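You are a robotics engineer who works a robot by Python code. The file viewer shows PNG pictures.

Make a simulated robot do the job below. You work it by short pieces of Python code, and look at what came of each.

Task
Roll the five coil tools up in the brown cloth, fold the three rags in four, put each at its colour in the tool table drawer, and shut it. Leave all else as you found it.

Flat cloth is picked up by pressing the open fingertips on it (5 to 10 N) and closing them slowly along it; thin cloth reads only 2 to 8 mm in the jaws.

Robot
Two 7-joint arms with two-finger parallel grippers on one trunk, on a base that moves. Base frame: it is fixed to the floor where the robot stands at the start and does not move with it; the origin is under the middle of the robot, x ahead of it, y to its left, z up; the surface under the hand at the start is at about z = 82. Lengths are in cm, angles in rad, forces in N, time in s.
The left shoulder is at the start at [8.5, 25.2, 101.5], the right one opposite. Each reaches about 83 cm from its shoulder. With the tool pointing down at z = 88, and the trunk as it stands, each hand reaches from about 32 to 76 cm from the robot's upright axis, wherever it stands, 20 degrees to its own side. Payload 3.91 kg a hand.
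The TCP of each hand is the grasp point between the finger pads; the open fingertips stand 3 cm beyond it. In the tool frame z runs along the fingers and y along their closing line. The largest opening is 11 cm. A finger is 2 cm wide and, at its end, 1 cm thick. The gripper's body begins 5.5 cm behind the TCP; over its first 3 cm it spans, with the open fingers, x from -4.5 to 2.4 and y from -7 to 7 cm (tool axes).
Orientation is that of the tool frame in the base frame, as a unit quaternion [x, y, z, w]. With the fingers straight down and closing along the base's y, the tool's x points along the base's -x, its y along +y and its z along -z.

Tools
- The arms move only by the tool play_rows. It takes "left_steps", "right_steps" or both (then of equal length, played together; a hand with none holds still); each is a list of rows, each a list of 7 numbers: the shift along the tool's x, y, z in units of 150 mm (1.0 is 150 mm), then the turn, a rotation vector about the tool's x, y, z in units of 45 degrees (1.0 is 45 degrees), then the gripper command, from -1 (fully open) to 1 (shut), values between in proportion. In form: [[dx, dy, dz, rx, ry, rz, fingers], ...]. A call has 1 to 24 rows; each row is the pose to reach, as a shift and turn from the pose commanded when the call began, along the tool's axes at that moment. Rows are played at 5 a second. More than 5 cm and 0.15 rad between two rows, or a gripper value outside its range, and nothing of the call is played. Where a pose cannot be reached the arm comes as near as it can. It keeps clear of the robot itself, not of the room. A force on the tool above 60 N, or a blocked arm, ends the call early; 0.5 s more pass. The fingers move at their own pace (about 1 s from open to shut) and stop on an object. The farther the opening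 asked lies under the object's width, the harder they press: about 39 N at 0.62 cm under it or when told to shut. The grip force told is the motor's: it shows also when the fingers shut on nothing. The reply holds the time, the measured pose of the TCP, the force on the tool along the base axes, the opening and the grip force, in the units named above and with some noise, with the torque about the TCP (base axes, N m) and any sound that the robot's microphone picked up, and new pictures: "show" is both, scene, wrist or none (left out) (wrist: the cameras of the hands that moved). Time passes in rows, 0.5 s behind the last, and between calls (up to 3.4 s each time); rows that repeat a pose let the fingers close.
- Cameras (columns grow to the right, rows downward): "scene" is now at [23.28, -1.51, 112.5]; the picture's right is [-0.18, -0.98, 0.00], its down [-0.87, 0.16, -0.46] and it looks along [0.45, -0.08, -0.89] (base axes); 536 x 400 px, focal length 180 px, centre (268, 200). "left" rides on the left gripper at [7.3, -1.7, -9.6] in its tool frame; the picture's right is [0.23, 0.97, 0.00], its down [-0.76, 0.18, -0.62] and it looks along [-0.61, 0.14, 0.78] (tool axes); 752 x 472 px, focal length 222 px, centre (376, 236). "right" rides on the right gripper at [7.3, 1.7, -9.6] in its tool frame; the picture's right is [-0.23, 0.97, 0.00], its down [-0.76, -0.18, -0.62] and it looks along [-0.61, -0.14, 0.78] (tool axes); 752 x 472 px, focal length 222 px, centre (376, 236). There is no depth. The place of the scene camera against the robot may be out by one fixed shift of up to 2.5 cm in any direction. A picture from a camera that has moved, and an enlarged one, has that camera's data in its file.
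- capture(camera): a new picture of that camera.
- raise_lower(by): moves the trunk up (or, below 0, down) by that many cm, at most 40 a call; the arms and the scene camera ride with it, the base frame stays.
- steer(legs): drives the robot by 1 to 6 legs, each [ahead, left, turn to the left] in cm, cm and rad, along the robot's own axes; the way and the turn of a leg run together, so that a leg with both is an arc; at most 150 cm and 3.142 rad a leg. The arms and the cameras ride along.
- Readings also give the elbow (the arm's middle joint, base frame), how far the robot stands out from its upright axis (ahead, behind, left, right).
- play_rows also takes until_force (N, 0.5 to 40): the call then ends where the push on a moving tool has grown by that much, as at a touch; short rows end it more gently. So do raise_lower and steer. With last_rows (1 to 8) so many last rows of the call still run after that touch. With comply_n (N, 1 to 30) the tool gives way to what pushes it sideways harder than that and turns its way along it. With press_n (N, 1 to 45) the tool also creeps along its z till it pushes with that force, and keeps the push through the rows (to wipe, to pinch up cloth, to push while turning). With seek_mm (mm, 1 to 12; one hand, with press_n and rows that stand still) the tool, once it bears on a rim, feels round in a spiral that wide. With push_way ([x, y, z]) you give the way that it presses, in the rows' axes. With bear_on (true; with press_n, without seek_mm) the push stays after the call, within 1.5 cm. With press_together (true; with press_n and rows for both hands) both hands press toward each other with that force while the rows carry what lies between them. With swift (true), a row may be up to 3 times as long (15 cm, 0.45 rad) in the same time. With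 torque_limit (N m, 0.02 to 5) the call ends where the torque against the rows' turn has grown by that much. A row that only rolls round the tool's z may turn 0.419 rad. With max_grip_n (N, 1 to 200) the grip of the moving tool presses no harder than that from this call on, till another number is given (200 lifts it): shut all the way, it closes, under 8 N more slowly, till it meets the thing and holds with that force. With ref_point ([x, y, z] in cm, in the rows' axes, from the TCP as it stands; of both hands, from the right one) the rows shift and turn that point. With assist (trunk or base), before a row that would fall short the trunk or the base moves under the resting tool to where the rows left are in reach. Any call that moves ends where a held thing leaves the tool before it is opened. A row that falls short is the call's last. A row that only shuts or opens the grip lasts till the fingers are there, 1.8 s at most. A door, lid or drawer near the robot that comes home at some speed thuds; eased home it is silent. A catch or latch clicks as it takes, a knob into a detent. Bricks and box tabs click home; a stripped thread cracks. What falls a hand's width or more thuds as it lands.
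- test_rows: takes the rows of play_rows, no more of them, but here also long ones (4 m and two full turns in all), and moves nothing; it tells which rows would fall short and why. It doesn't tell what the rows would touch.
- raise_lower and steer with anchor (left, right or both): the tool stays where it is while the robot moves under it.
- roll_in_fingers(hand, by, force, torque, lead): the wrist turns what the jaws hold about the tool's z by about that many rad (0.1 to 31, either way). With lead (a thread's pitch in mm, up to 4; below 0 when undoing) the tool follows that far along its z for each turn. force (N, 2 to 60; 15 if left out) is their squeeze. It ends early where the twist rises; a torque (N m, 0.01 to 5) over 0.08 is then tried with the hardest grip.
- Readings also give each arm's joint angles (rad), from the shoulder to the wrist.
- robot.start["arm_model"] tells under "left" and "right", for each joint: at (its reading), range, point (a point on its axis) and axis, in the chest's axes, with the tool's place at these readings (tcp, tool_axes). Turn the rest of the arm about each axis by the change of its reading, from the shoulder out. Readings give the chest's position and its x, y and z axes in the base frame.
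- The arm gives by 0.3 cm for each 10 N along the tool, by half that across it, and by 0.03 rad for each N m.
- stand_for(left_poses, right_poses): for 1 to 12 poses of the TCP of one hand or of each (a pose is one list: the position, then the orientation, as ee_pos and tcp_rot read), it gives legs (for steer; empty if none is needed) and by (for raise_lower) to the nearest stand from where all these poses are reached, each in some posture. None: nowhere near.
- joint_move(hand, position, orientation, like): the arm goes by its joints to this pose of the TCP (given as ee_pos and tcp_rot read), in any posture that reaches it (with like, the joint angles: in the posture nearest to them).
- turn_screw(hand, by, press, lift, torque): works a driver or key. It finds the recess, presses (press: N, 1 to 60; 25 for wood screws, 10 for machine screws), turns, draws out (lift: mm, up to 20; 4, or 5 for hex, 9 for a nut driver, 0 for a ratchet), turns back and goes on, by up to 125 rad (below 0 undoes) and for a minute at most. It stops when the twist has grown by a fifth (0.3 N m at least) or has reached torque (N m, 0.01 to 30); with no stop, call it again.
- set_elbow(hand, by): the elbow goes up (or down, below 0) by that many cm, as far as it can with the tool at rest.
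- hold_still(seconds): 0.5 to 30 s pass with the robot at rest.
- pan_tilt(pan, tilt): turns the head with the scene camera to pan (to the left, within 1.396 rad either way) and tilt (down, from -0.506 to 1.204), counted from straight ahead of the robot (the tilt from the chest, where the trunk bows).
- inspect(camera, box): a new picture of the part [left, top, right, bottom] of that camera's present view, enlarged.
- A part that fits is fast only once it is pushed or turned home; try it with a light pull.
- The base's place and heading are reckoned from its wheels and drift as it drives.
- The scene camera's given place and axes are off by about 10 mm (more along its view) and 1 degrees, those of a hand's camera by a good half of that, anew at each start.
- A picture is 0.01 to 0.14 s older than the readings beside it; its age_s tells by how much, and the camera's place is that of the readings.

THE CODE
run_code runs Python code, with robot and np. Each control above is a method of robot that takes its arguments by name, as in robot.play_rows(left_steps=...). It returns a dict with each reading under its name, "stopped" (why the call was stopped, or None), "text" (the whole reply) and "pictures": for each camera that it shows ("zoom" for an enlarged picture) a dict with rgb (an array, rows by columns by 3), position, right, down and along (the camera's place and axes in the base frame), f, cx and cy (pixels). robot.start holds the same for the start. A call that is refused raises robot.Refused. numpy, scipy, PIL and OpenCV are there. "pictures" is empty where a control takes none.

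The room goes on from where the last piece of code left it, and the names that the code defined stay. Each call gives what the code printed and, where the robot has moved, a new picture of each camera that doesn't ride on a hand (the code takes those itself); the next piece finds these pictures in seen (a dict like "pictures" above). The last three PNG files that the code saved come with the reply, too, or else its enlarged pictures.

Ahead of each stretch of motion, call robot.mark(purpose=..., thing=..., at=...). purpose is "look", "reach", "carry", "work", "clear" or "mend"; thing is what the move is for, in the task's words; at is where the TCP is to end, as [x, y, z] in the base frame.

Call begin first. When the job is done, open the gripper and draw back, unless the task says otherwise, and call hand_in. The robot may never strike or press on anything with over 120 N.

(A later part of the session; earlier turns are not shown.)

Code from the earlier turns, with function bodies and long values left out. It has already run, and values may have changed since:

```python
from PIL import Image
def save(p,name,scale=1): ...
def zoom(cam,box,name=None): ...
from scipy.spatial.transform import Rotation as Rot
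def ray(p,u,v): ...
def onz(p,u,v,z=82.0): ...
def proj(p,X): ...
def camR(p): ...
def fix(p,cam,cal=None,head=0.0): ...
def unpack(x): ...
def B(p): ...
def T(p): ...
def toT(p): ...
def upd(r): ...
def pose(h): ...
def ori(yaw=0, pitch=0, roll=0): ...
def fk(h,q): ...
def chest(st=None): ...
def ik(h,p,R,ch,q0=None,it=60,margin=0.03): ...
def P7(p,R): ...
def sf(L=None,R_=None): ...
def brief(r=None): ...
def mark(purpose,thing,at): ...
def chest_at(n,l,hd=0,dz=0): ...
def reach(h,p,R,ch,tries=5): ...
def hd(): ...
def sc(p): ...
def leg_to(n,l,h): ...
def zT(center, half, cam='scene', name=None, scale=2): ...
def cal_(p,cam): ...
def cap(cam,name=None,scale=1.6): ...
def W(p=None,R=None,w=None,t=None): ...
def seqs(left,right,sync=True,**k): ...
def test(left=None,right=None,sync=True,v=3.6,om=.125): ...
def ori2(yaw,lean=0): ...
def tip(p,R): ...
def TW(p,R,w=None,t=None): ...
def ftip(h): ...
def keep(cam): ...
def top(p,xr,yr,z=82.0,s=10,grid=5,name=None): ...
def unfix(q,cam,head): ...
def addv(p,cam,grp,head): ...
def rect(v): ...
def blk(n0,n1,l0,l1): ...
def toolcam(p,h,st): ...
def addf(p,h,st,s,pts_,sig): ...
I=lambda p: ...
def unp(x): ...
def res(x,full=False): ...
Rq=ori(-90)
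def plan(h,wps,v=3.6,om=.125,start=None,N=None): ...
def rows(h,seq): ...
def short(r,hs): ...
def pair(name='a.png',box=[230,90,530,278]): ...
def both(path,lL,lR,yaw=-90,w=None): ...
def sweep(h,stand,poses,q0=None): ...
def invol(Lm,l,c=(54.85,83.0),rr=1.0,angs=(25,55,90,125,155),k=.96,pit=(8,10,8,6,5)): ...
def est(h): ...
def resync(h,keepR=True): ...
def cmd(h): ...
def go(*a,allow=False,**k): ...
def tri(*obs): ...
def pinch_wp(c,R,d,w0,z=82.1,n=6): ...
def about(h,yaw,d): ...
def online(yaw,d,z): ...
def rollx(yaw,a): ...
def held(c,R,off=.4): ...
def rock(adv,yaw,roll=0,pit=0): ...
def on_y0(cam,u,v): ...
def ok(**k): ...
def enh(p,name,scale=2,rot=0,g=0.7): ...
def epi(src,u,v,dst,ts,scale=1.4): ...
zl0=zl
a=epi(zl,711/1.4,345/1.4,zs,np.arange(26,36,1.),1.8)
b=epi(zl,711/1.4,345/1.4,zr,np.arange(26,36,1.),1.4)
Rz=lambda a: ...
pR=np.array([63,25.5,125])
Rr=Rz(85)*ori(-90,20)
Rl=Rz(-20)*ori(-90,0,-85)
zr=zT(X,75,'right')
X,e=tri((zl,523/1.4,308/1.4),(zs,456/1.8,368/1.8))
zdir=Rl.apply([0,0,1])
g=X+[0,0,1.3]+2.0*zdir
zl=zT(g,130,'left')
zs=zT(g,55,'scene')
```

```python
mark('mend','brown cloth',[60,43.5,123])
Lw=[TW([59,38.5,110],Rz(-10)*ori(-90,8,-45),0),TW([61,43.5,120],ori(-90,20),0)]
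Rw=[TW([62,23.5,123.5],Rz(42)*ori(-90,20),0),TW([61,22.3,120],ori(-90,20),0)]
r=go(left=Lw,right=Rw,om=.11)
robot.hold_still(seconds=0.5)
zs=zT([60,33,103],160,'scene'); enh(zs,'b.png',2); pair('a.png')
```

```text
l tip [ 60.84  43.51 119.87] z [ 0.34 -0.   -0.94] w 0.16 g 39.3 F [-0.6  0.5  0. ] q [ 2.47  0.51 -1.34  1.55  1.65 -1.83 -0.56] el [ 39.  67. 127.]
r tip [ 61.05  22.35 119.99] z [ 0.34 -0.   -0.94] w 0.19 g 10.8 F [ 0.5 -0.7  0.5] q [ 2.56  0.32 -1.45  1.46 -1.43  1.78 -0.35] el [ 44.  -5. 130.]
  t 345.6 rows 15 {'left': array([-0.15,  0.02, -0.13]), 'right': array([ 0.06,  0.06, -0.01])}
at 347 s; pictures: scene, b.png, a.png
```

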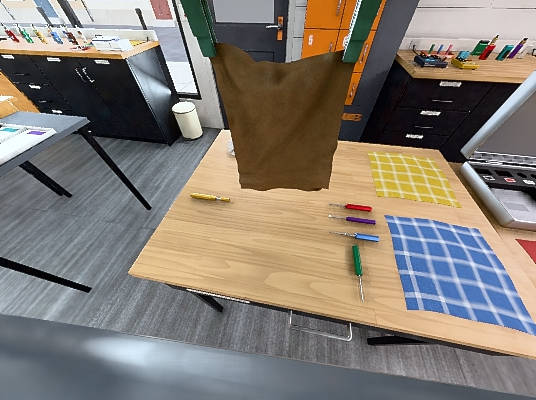

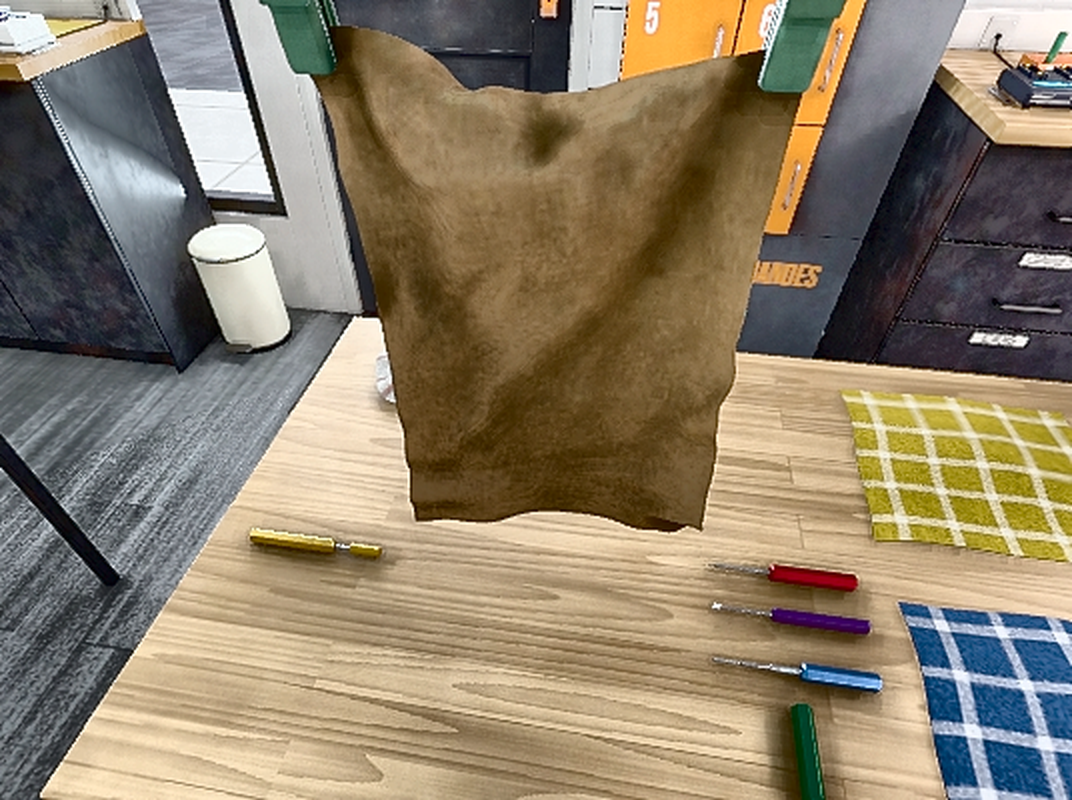

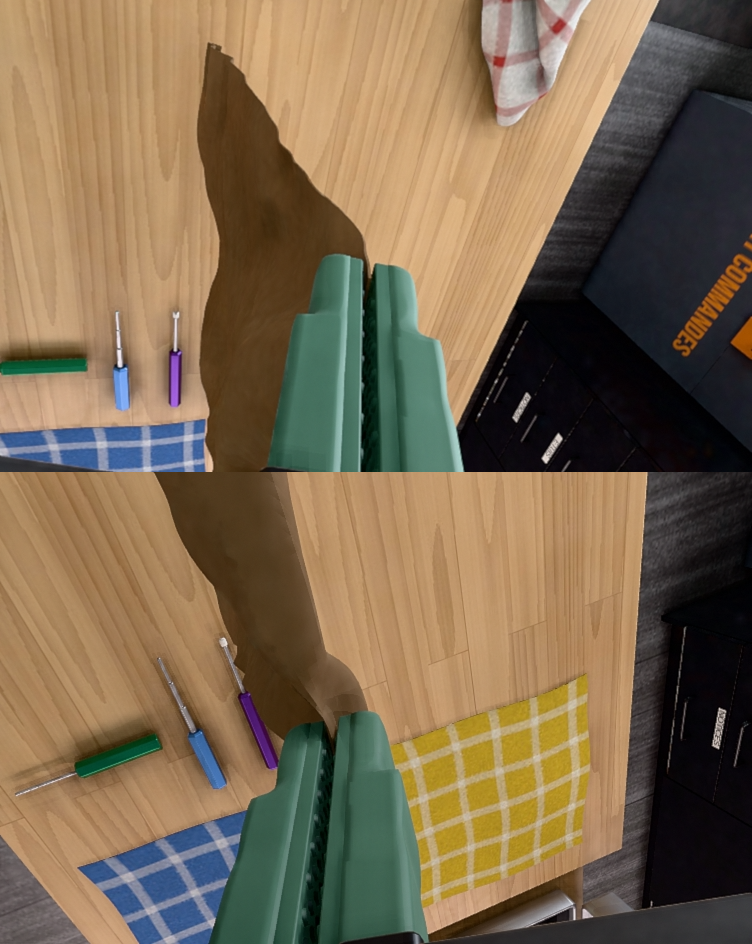

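```python
zs=zT([61,33,90],62,'scene'); enh(zs,'b.png',2.2,g=.6)
zl=zT([61,42,92],60,'left'); enh(zl,'a.png',1.4,g=.6)
s=cap('scene')
def onn(p,u,v,n):
    d=ray(p,u,v); o=np.array(p['position']); return o+d*(n-o[0])/d[0]
print(onn(s,240,188,61),onn(s,329,189,61))
```

```text
[61.   43.11 89.33] [61.   19.13 93.2 ]
at 349 s; pictures: b.png, a.png
```

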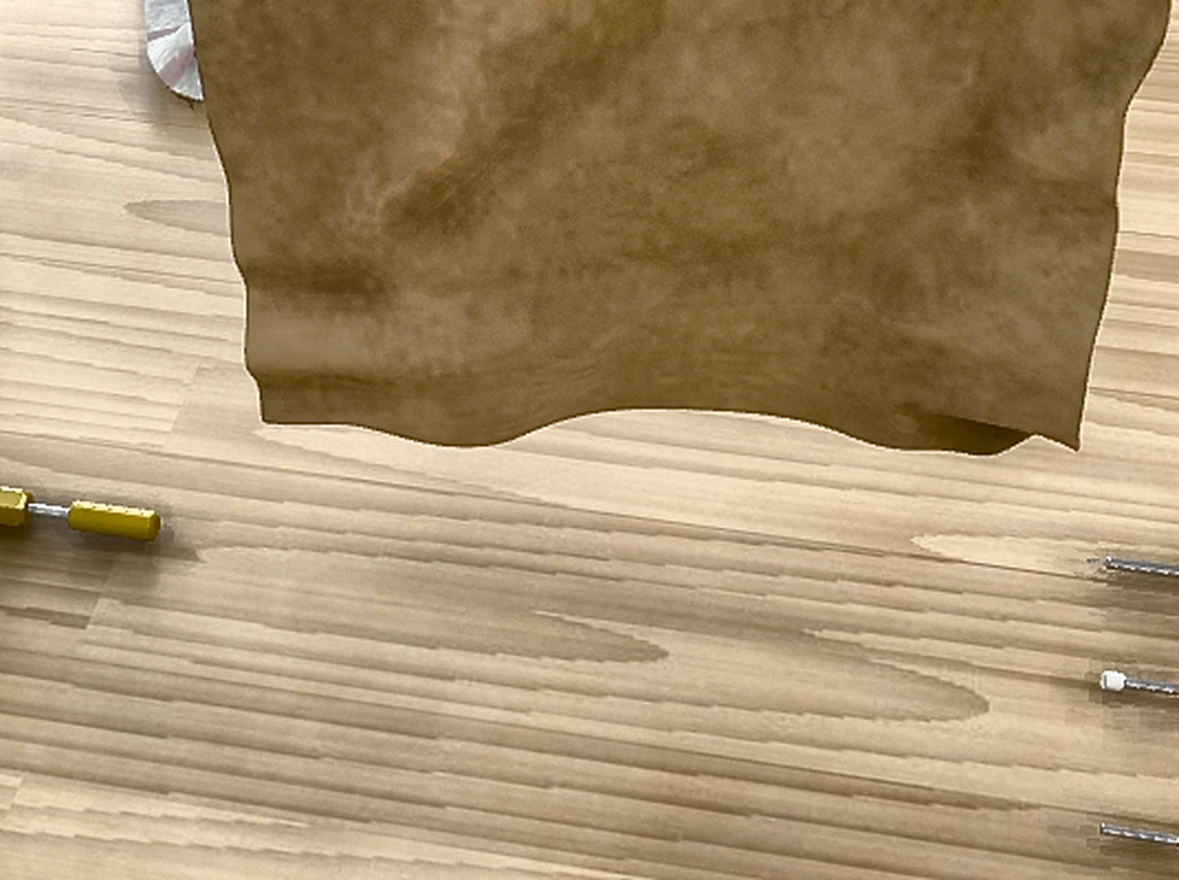

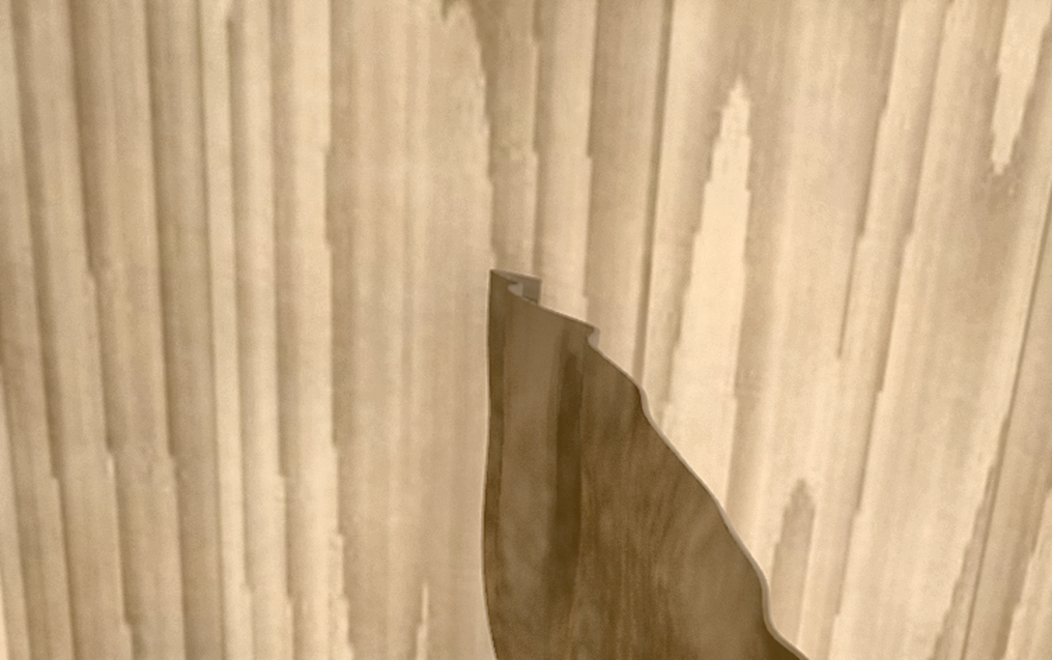

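```python
zs=zT([60,42,90],45,'scene'); zl=zT([60,43,89],40,'left'); zr=zT([60,23,89],60,'right')
enh(zs,'b.png',1.8,g=.6); enh(zl,'a.png',1.4,g=.6); enh(zr,'c.png',1.4,g=.6)
```

```text
at 349 s; pictures: b.png, a.png, c.png
```

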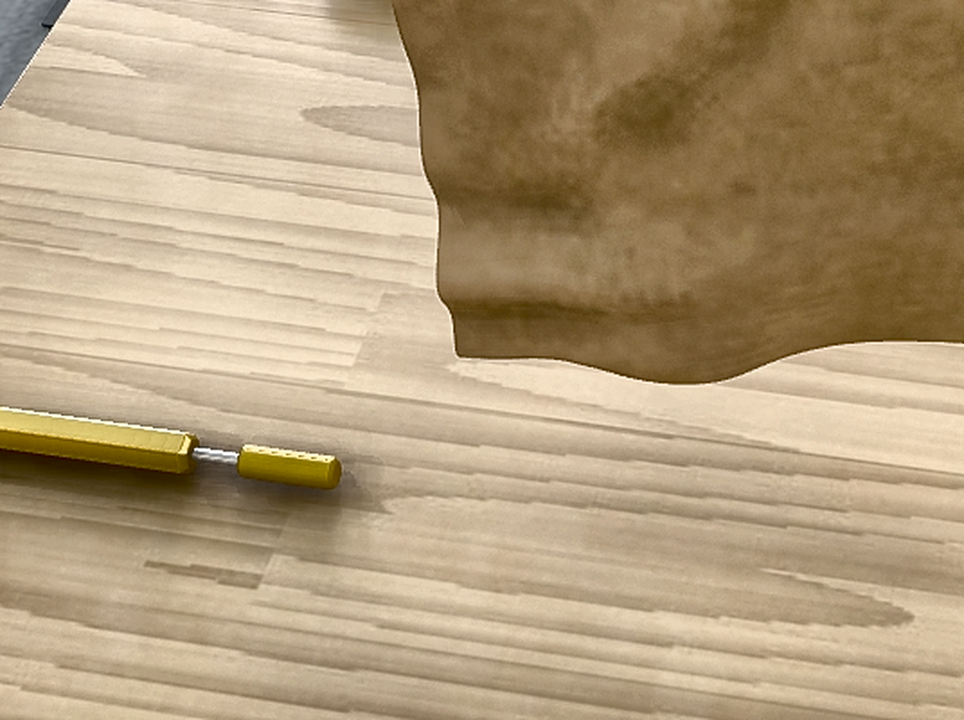

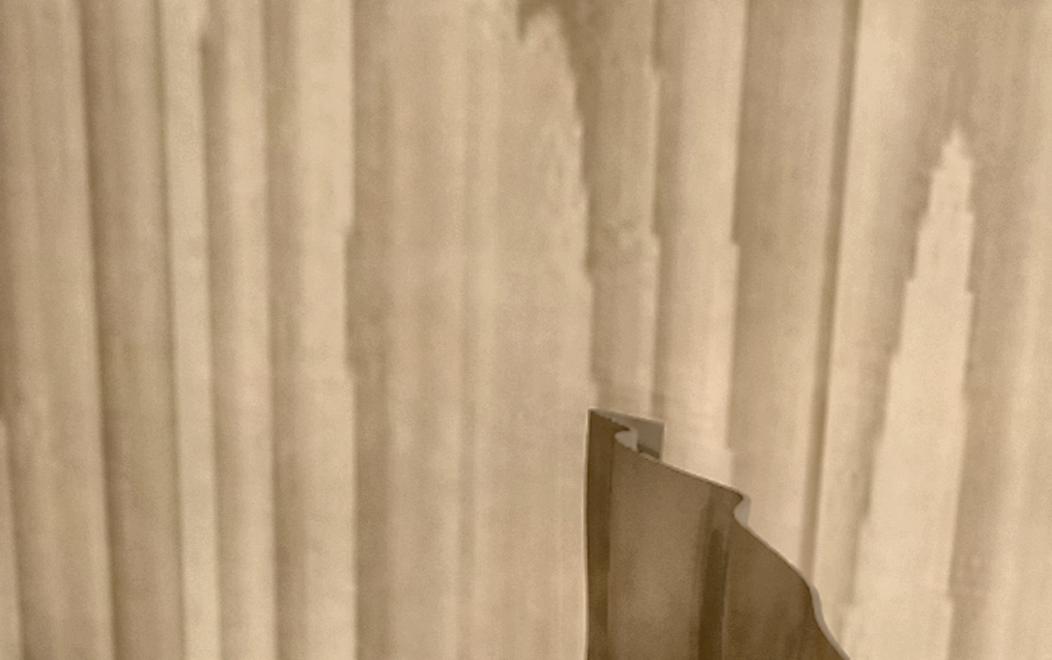

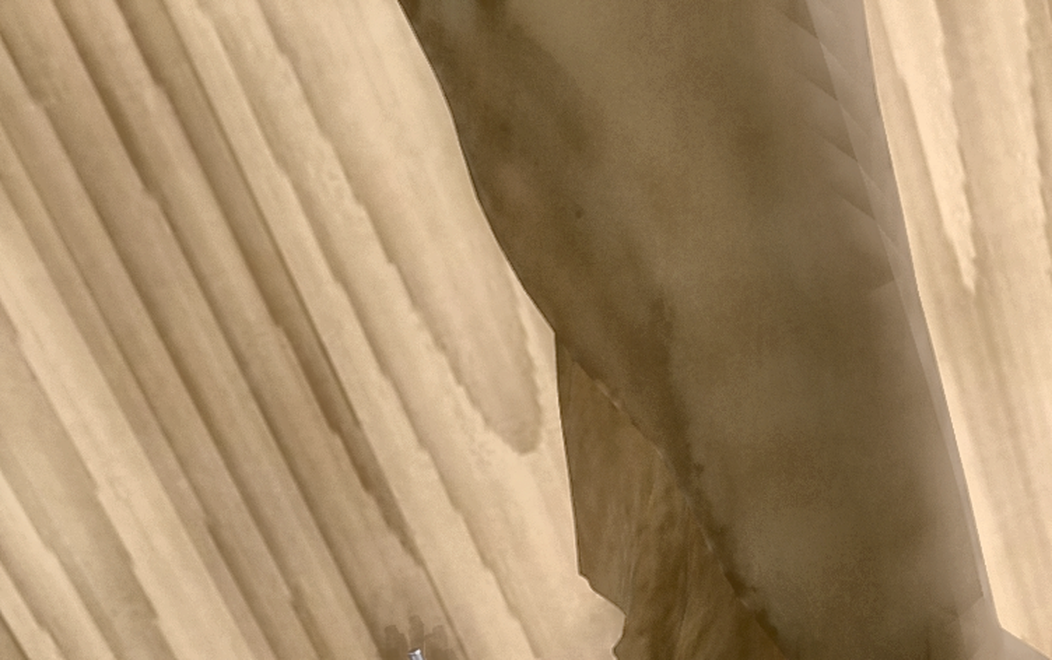

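```python
for n0 in (41,44,47):
  res=[]
  for pit in (-15,0,15,30):
    path=[((61+n0)/2,118,(20+pit)/2,0),(n0,114,pit,0),(n0+6,106,pit*.8,0),(n0+17,95,pit*.4,0),(72,85,5,0),(75,83,5,0)]
    k=both(path,44.2,21.8)
    res.append((pit,ok(left=k['left']),ok(right=k['right'])))
  print(n0,res)
```

```text
41 [(-15, True, True), (0, True, False), (15, False, False), (30, False, False)]
44 [(-15, True, True), (0, True, True), (15, True, False), (30, False, False)]
47 [(-15, True, True), (0, True, True), (15, True, True), (30, True, False)]
at 349 s; pictures: scene
```

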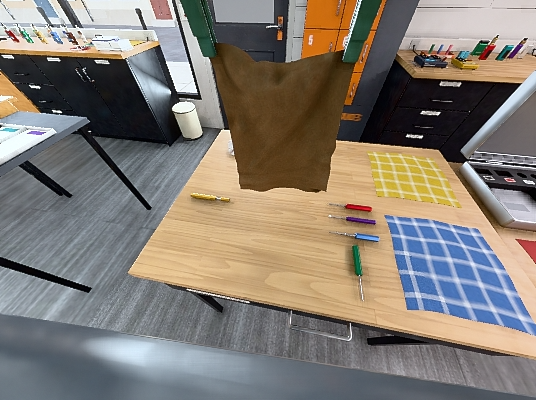

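```python
mark('mend','brown cloth',[75.5,44,86])
path=[(51,118,2,0),(41,114.5,-15,0),(44,109,-14,0),(50,102,-10,0),(58,94.5,-6,0),(70,86,0,0),(75.5,83.2,3,0)]
k=both(path,44.0,22.0)
r=go(**k,v=2.8)
s=cap('scene'); top(s,(34,86),(5,60),s=16,name='a.png'); pair('b.png')
```

```text
l tip [75.26 43.74 83.3 ] z [ 0.05 -0.   -1.  ] w 0.16 g 39.1 F [0.1 0.  0.5] q [ 1.93  0.1  -1.64  0.59  1.55 -1.39 -1.13] el [ 46.  54. 109.]
r tip [75.38 21.99 83.23] z [ 0.04 -0.   -1.  ] w 0.19 g 10.4 F [ 0.8 -0.2  0.2] q [ 1.94 -0.02 -1.72  0.53 -1.52  1.38 -0.95] el [ 48.   7. 109.]
  t 354.5 rows 24 {'left': array([-0.23, -0.26,  0.1 ]), 'right': array([-0.09, -0.  ,  0.03])}
at 355 s; pictures: scene, a.png, b.png
```

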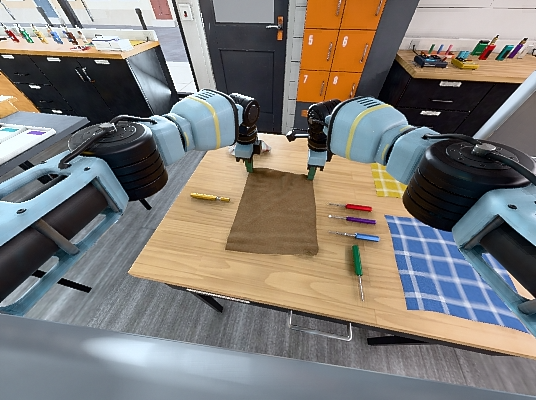

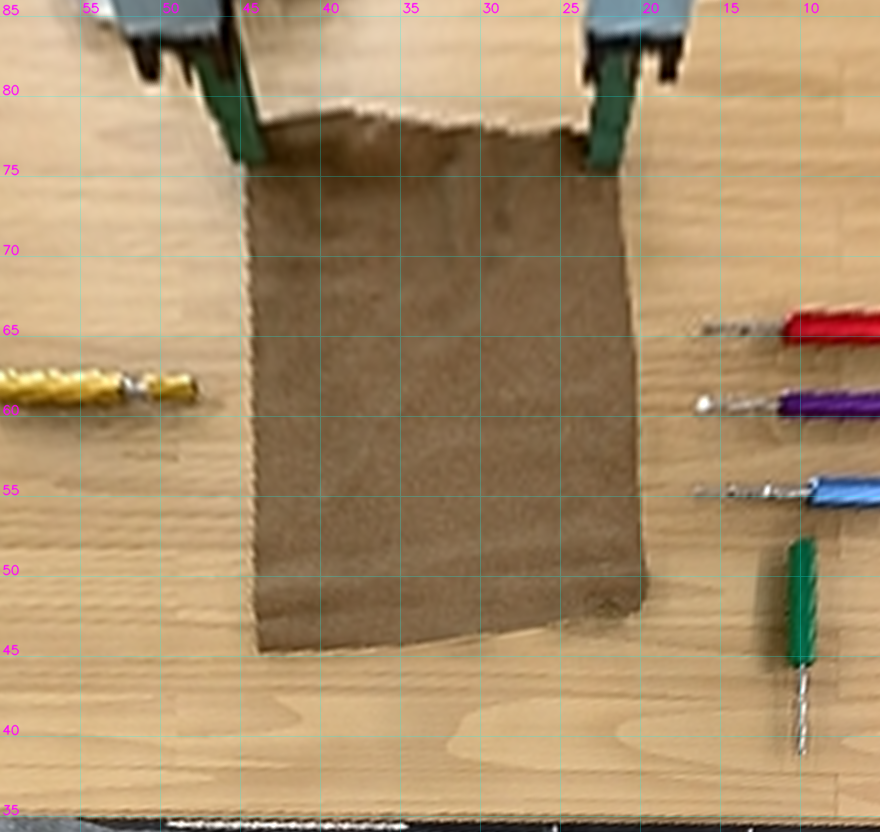

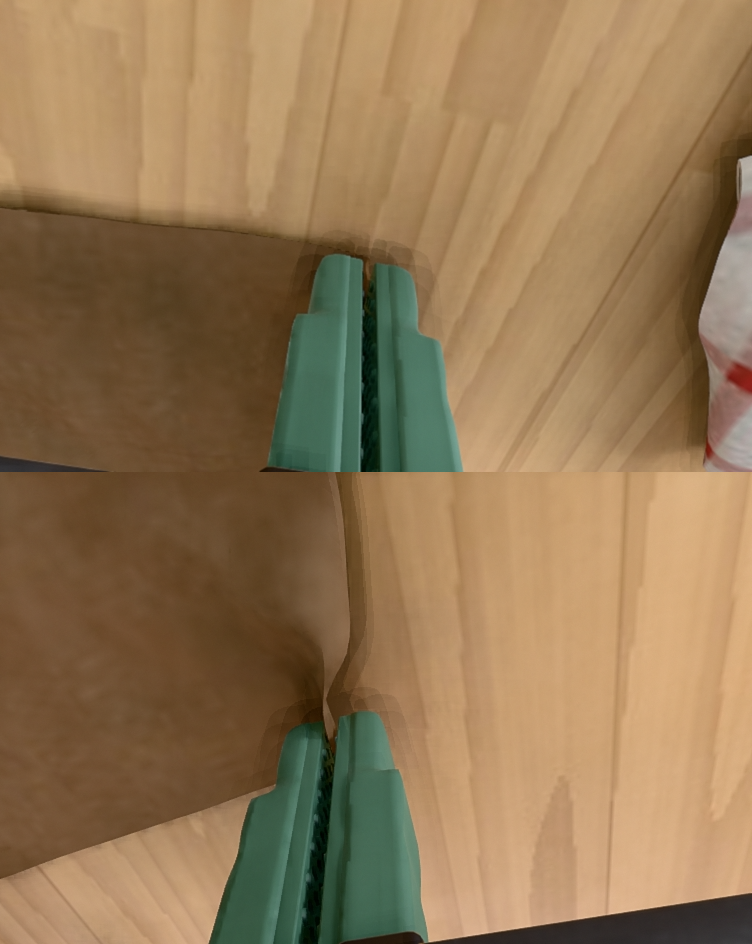

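```python
zs=zT([48,32,82],62,'scene'); enh(zs,'b.png',2.2,g=.7); top(zs,(42,56),(17,47),s=36,grid=2,name='a.png');
```

```text
at 355 s; pictures: b.png, a.png
```

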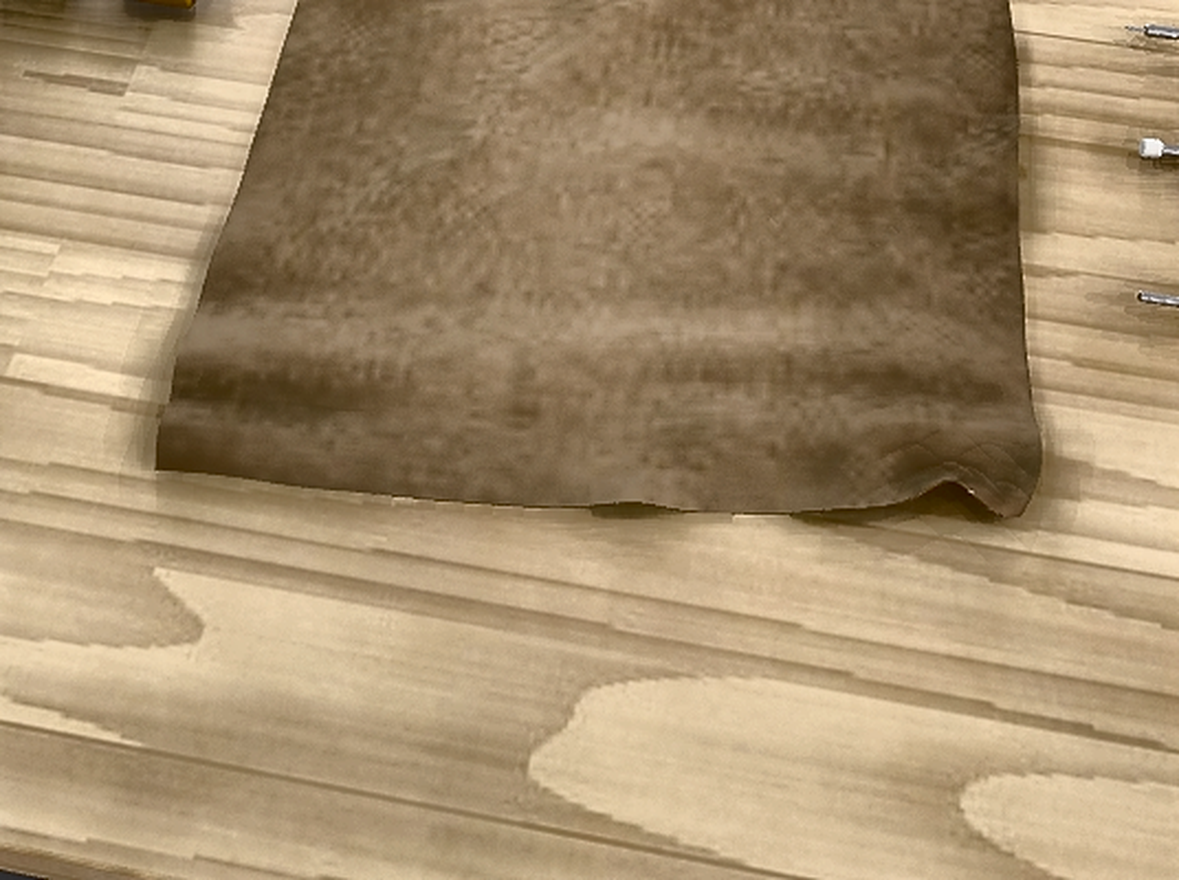

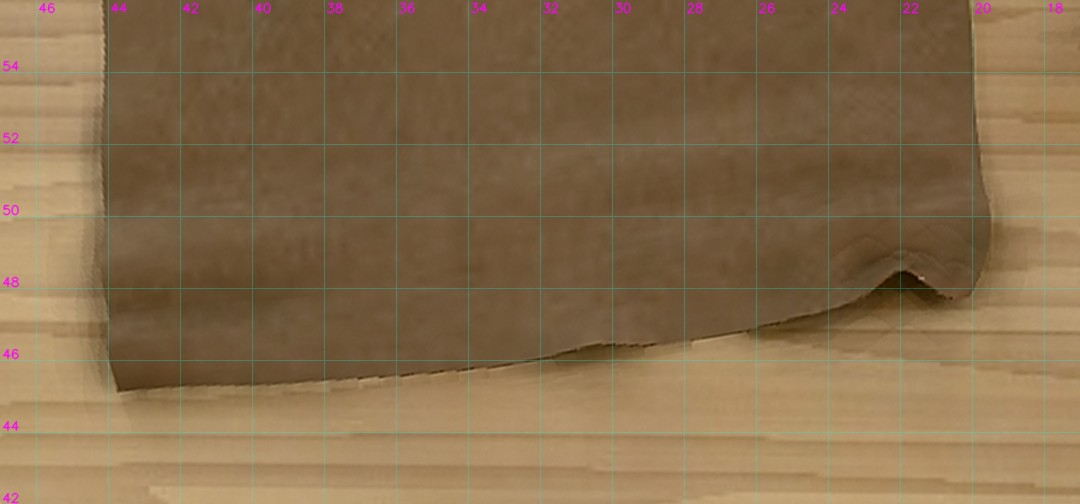

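```python
mark('clear','brown cloth',[76,43.6,90])
R5=ori(-90,5)
Lw=[TW([76.6,43.5,82.6],R5,0,t=3),TW([76.6,43.5,82.6],R5,2.0,t=2),TW([76.6,43.5,86.5],R5,2.4,t=2),TW([68,52,89],Rq,2.8),TW([61.2,57.5,88],Rq,2.8)]
Rw=[TW([75.8,21.5,82.6],R5,0,t=3),TW([75.8,21.5,82.6],R5,2.0,t=2),TW([75.8,21.5,86.5],R5,2.4,t=2),TW([63,15,90],ori(-135),3.0),TW([48.5,10,88],ori(-180),3.0)]
r=go(left=Lw,right=Rw,sync=False)
pl=cap('left'); pr=cap('right'); s=zT([63,32,82],100,'scene')
a=top(pl,(54,68),(44,66),z=82.6,s=28,grid=2); b=top(pr,(40,54),(0,22),z=82.7,s=28,grid=2); Image.fromarray(np.hstack([a,b])).save('a.png')
top(s,(42,84),(14,52),s=22,grid=2,name='b.png');
```

```text
l tip [61.33 57.46 87.72] z [-0.  0. -1.] w 2.81 g 0.1 F [-1.1 -1.4 -0.2] q [ 2.06  0.81 -1.7   1.57  1.58 -1.45 -0.86] el [ 36.  75. 113.]
r tip [48.46  9.86 87.98] z [-0. -0. -1.] w 2.92 g 0.1 F [-0.3  0.5  0.2] q [ 2.15  0.82 -1.81  2.2  -1.6   1.4   1.42] el [ 41. -20. 116.]
  t 359.6 rows 21 {'left': array([ 0.13, -0.05, -0.28]), 'right': array([-0.03, -0.14, -0.02])}
at 360 s; pictures: scene, a.png, b.png
```

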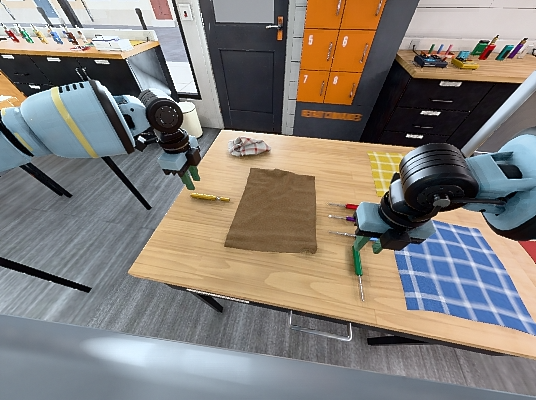

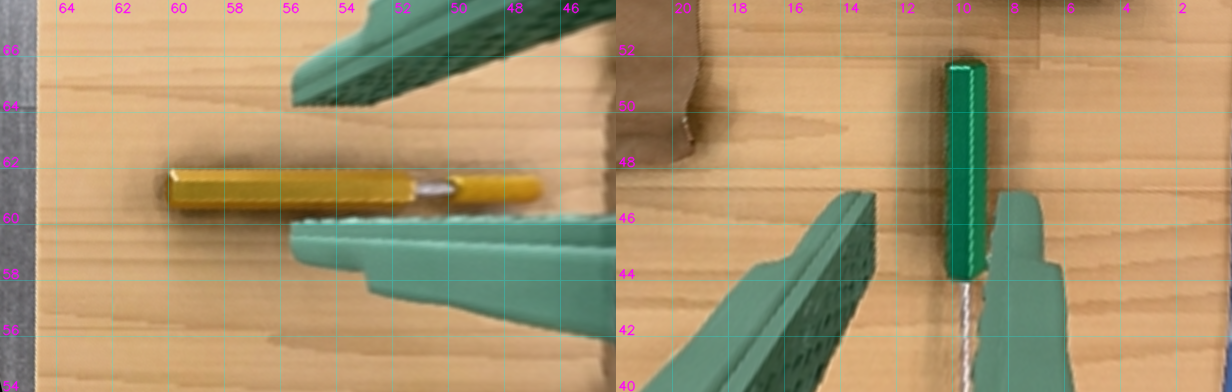

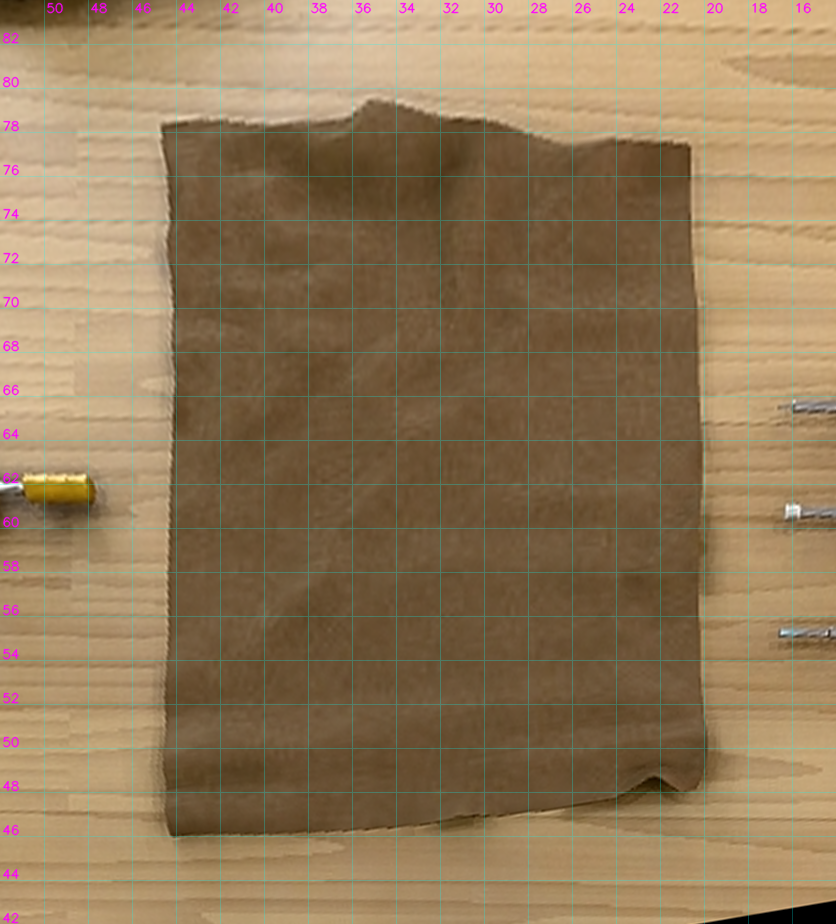

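```python
mark('carry','coil tools',[68.3,37.2,85.5])
R18=ori(-180)
gy=np.array([61.2,57.4,82.3]); gg=np.array([48.5,9.85,82.2])
Lw=[TW(gy+[0,0,1.2],Rq,2.8,t=2),TW(gy,Rq,2.8,t=2),TW(gy,Rq,0,t=4),TW(gy+[.5,-1,2.5],Rq,0,t=2),TW([67.8,39,85],Rq,0),TW([68.4,37.3,82.55],Rq,0,t=3),TW([68.4,37.3,82.55],Rq,2.0,t=3)]
Rw=[TW(gg+[0,0,1.2],R18,2.9,t=2),TW(gg,R18,2.9,t=2),TW(gg,R18,0,t=4),TW(gg+[0,0,3.5],R18,0,t=2),TW([54,14,87],ori(-110),0)]
r=go(left=Lw,right=Rw,sync=False,max_grip_n=25)
pl=cap('left','l.png'); pr=cap('right','r.png')
```

```text
l tip [68.3  37.19 82.44] z [-0.  0. -1.] w 2.01 g 0.1 F [-0.   0.3 -0.1] q [ 1.95  0.19 -1.7   1.04  1.56 -1.4  -0.77] el [ 45.  57. 109.]
r tip [53.88 13.86 86.93] z [-0.   -0.01 -1.  ] w 1.48 g 23.2 F [-0.8  1.2 -0.3] q [ 2.13  0.65 -1.81  1.95 -1.57  1.38  0.13] el [ 45. -14. 115.]
  t 365.4 rows 22 {'left': array([-0.1 , -0.12, -0.11]), 'right': array([-0.11, -0.12, -0.07])}
at 365 s; pictures: scene, l.png, r.png
```

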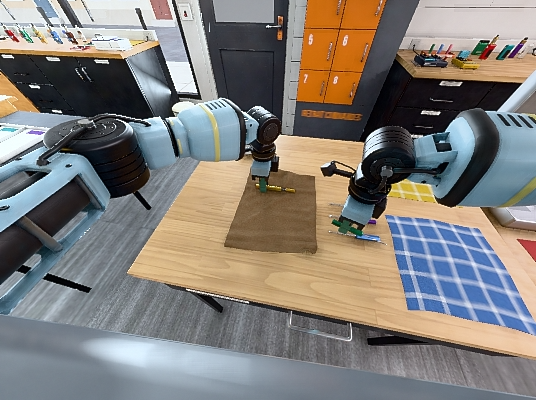

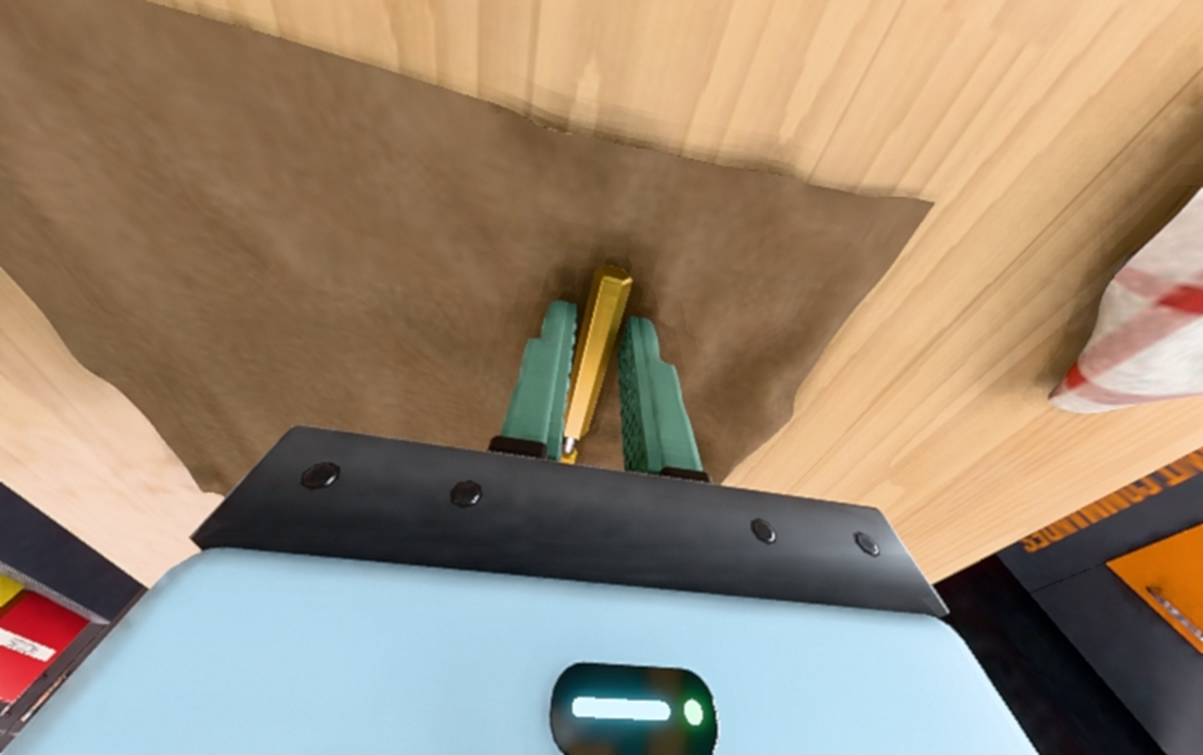

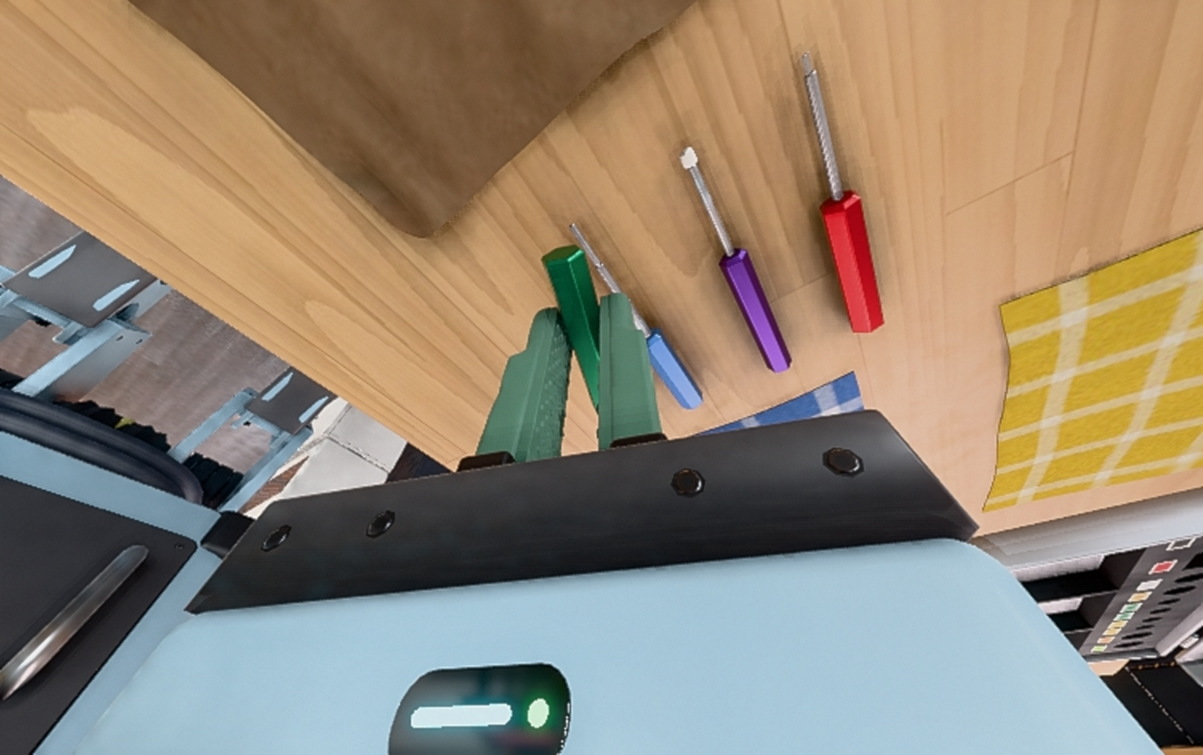

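```python
a=top(pl,(60,80),(28,48),z=82.8,s=28,grid=2); b=top(pr,(50,70),(0,22),z=82.7,s=28,grid=2); Image.fromarray(np.hstack([a,b])).save('a.png')
s=zT([68,32,82],45,'scene'); top(s,(60,80),(18,48),z=82.8,s=28,grid=2,name='b.png');
```

```text
at 365 s; pictures: a.png, b.png
```

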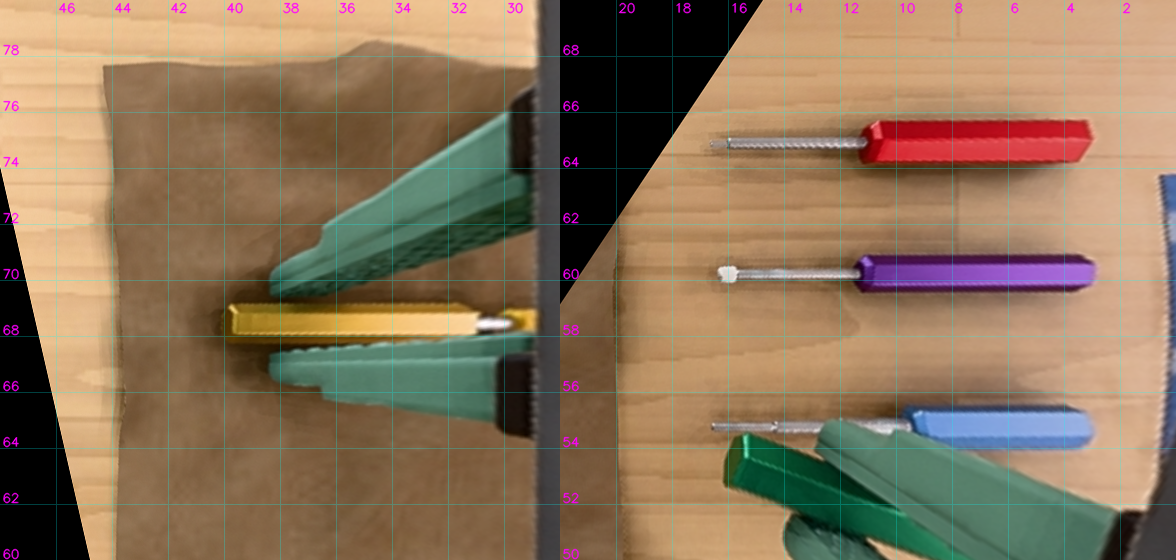

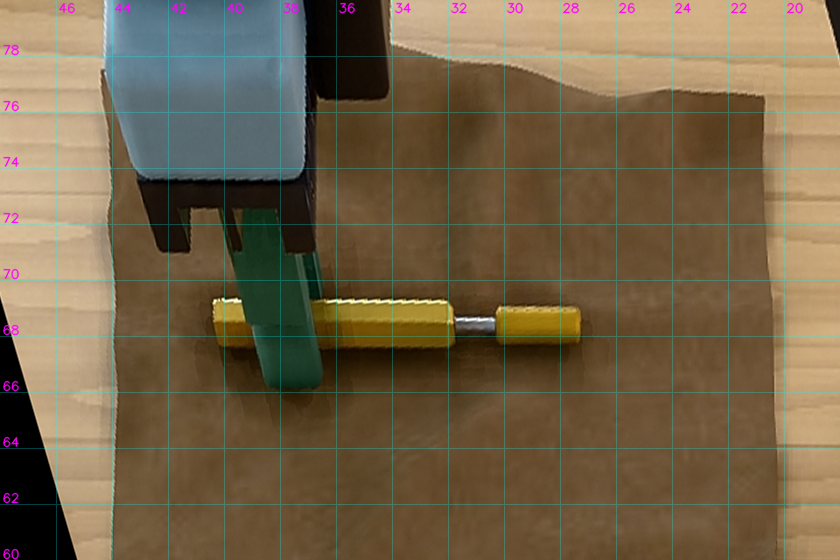

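```python
def place_wp(p,w1,R=Rq):
    p=np.array(p,float); return [TW(p+[0,-1.2,2.8],R,0),TW(p,R,0,t=3),TW(p,R,w1,t=3)]
def pick_wp(p,w0,R=Rq):
    p=np.array(p,float); return [TW(p+[0,1,3.2],R,w0),TW(p,R,w0,t=3),TW(p,R,0,t=4)]
mark('carry','coil tools',[65.7,36.7,85.5])
Lw=[TW([68.4,37.3,86],Rq,2.0,t=2),TW([68,48,90],Rq,3.0),TW([68,60,92],Rq,3.6)]
Rw=[TW([59,20,86.8],ori(-95),0,t=4)]+place_wp([65.7,36.7,82.45],2.0)
r=go(left=Lw,right=Rw,sync=False,quiet=True)
mark('reach','coil tools',[64.95,4.6,85.2])
r=go(right=[TW([65.7,36.7,85.5],Rq,2.0,t=2),TW([65.3,22,87],Rq,2.8)]+pick_wp([65.0,4.6,82.2],2.8))
mark('carry','coil tools',[67,25.3,85.5])
r=go(right=[TW([65.2,5.4,85.2],Rq,0,t=2),TW([67.0,24,85.4],Rq,0)])
s=zT([67,32,82],45,'scene'); pr=cap('right','r.png'); top(pr,(60,76),(20,44),z=82.9,s=36,grid=2,name='b.png');
```

```text
r tip [64.98  4.34 82.24] z [-0. -0. -1.] w 1.47 g 23.2 F [ 0.1 -0.1  0.9] q [ 2.02  0.7  -1.82  1.51 -1.57  1.32 -0.7 ] el [ 43. -16. 112.]
  t 373.5 rows 18 {'right': array([-0.01, -0.24,  0.04])}
r tip [67.06 24.03 84.94] z [-0.   -0.01 -1.  ] w 1.47 g 23.2 F [ 0.4 -0.2 -0.9] q [ 2.04  0.18 -1.77  1.15 -1.5   1.4  -0.55] el [ 48.   0. 113.]
  t 375.6 rows 8 {'right': array([ 0.07,  0.06, -0.46])}
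at 376 s; pictures: scene, r.png, b.png
```

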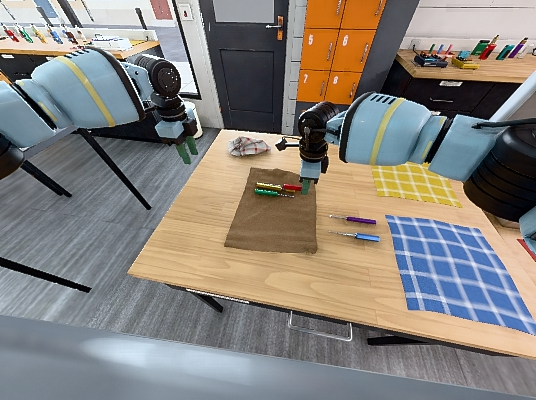

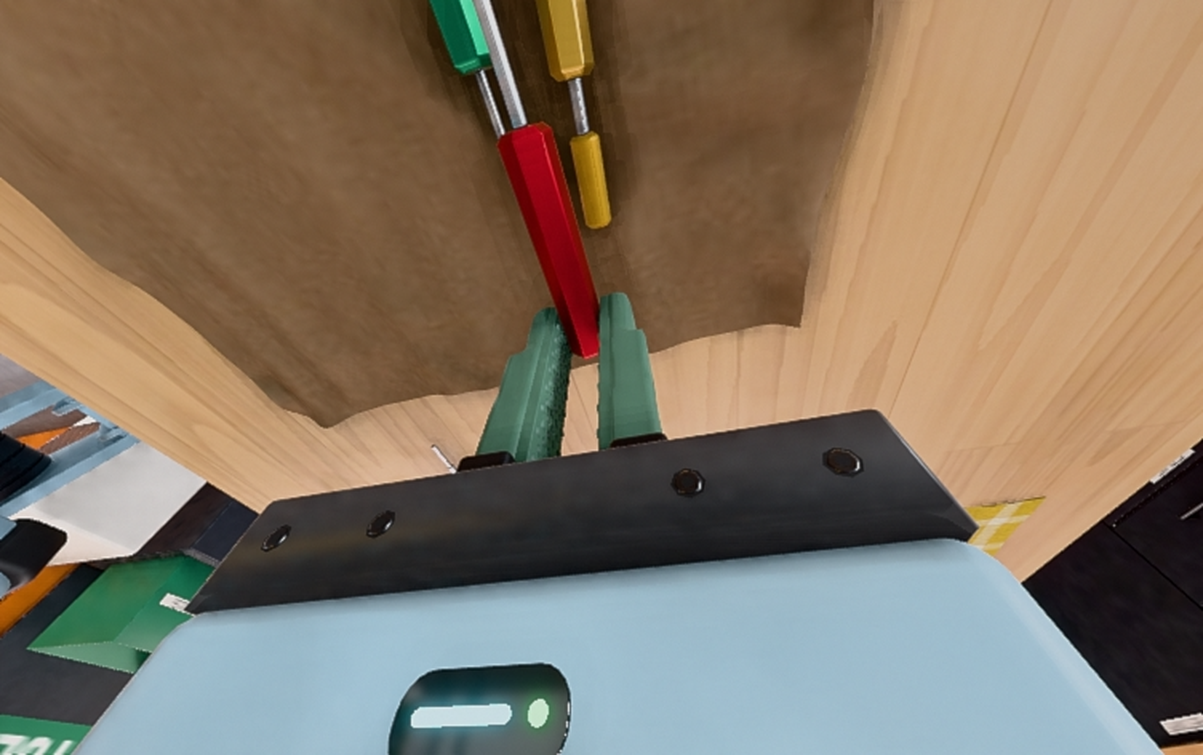

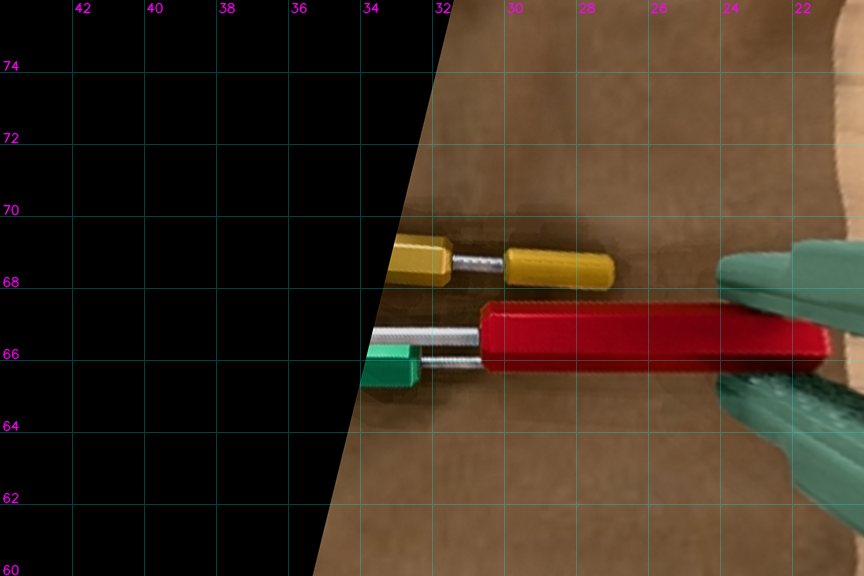

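```python
p=np.array([67.1,25.15,82.6])
r=go(right=[TW(p+[0,0,1.4],Rq,0,t=2),TW(p,Rq,0,t=2),TW(p,Rq,2.0,t=3)],quiet=True)
mark('reach','coil tools',[60.25,4.5,85.2])
r=go(right=[TW(p+[0,0,2.8],Rq,2.0,t=2),TW([63.5,15,86.5],Rq,2.6)]+pick_wp([60.27,4.55,82.2],2.6),quiet=True)
mark('carry','coil tools',[70.1,25.3,85.5])
r=go(right=[TW([60.6,5.2,85.2],Rq,0,t=2),TW([70.0,24,85.6],Rq,0)])
s=zT([67,32,82],45,'scene','a.png',1.6); pr=cap('right'); top(pr,(60,76),(20,38),z=82.9,s=36,grid=2,name='b.png');
```

```text
r tip [69.81 24.06 85.66] z [-0.01 -0.01 -1.  ] w 1.29 g 23.8 F [-0.1  0.6 -0.3] q [ 2.01  0.11 -1.73  0.95 -1.5   1.43 -0.68] el [ 49.   2. 112.]
  t 383.2 rows 8 {'right': array([-0.17,  0.09,  0.06])}
at 383 s; pictures: scene, a.png, b.png
```

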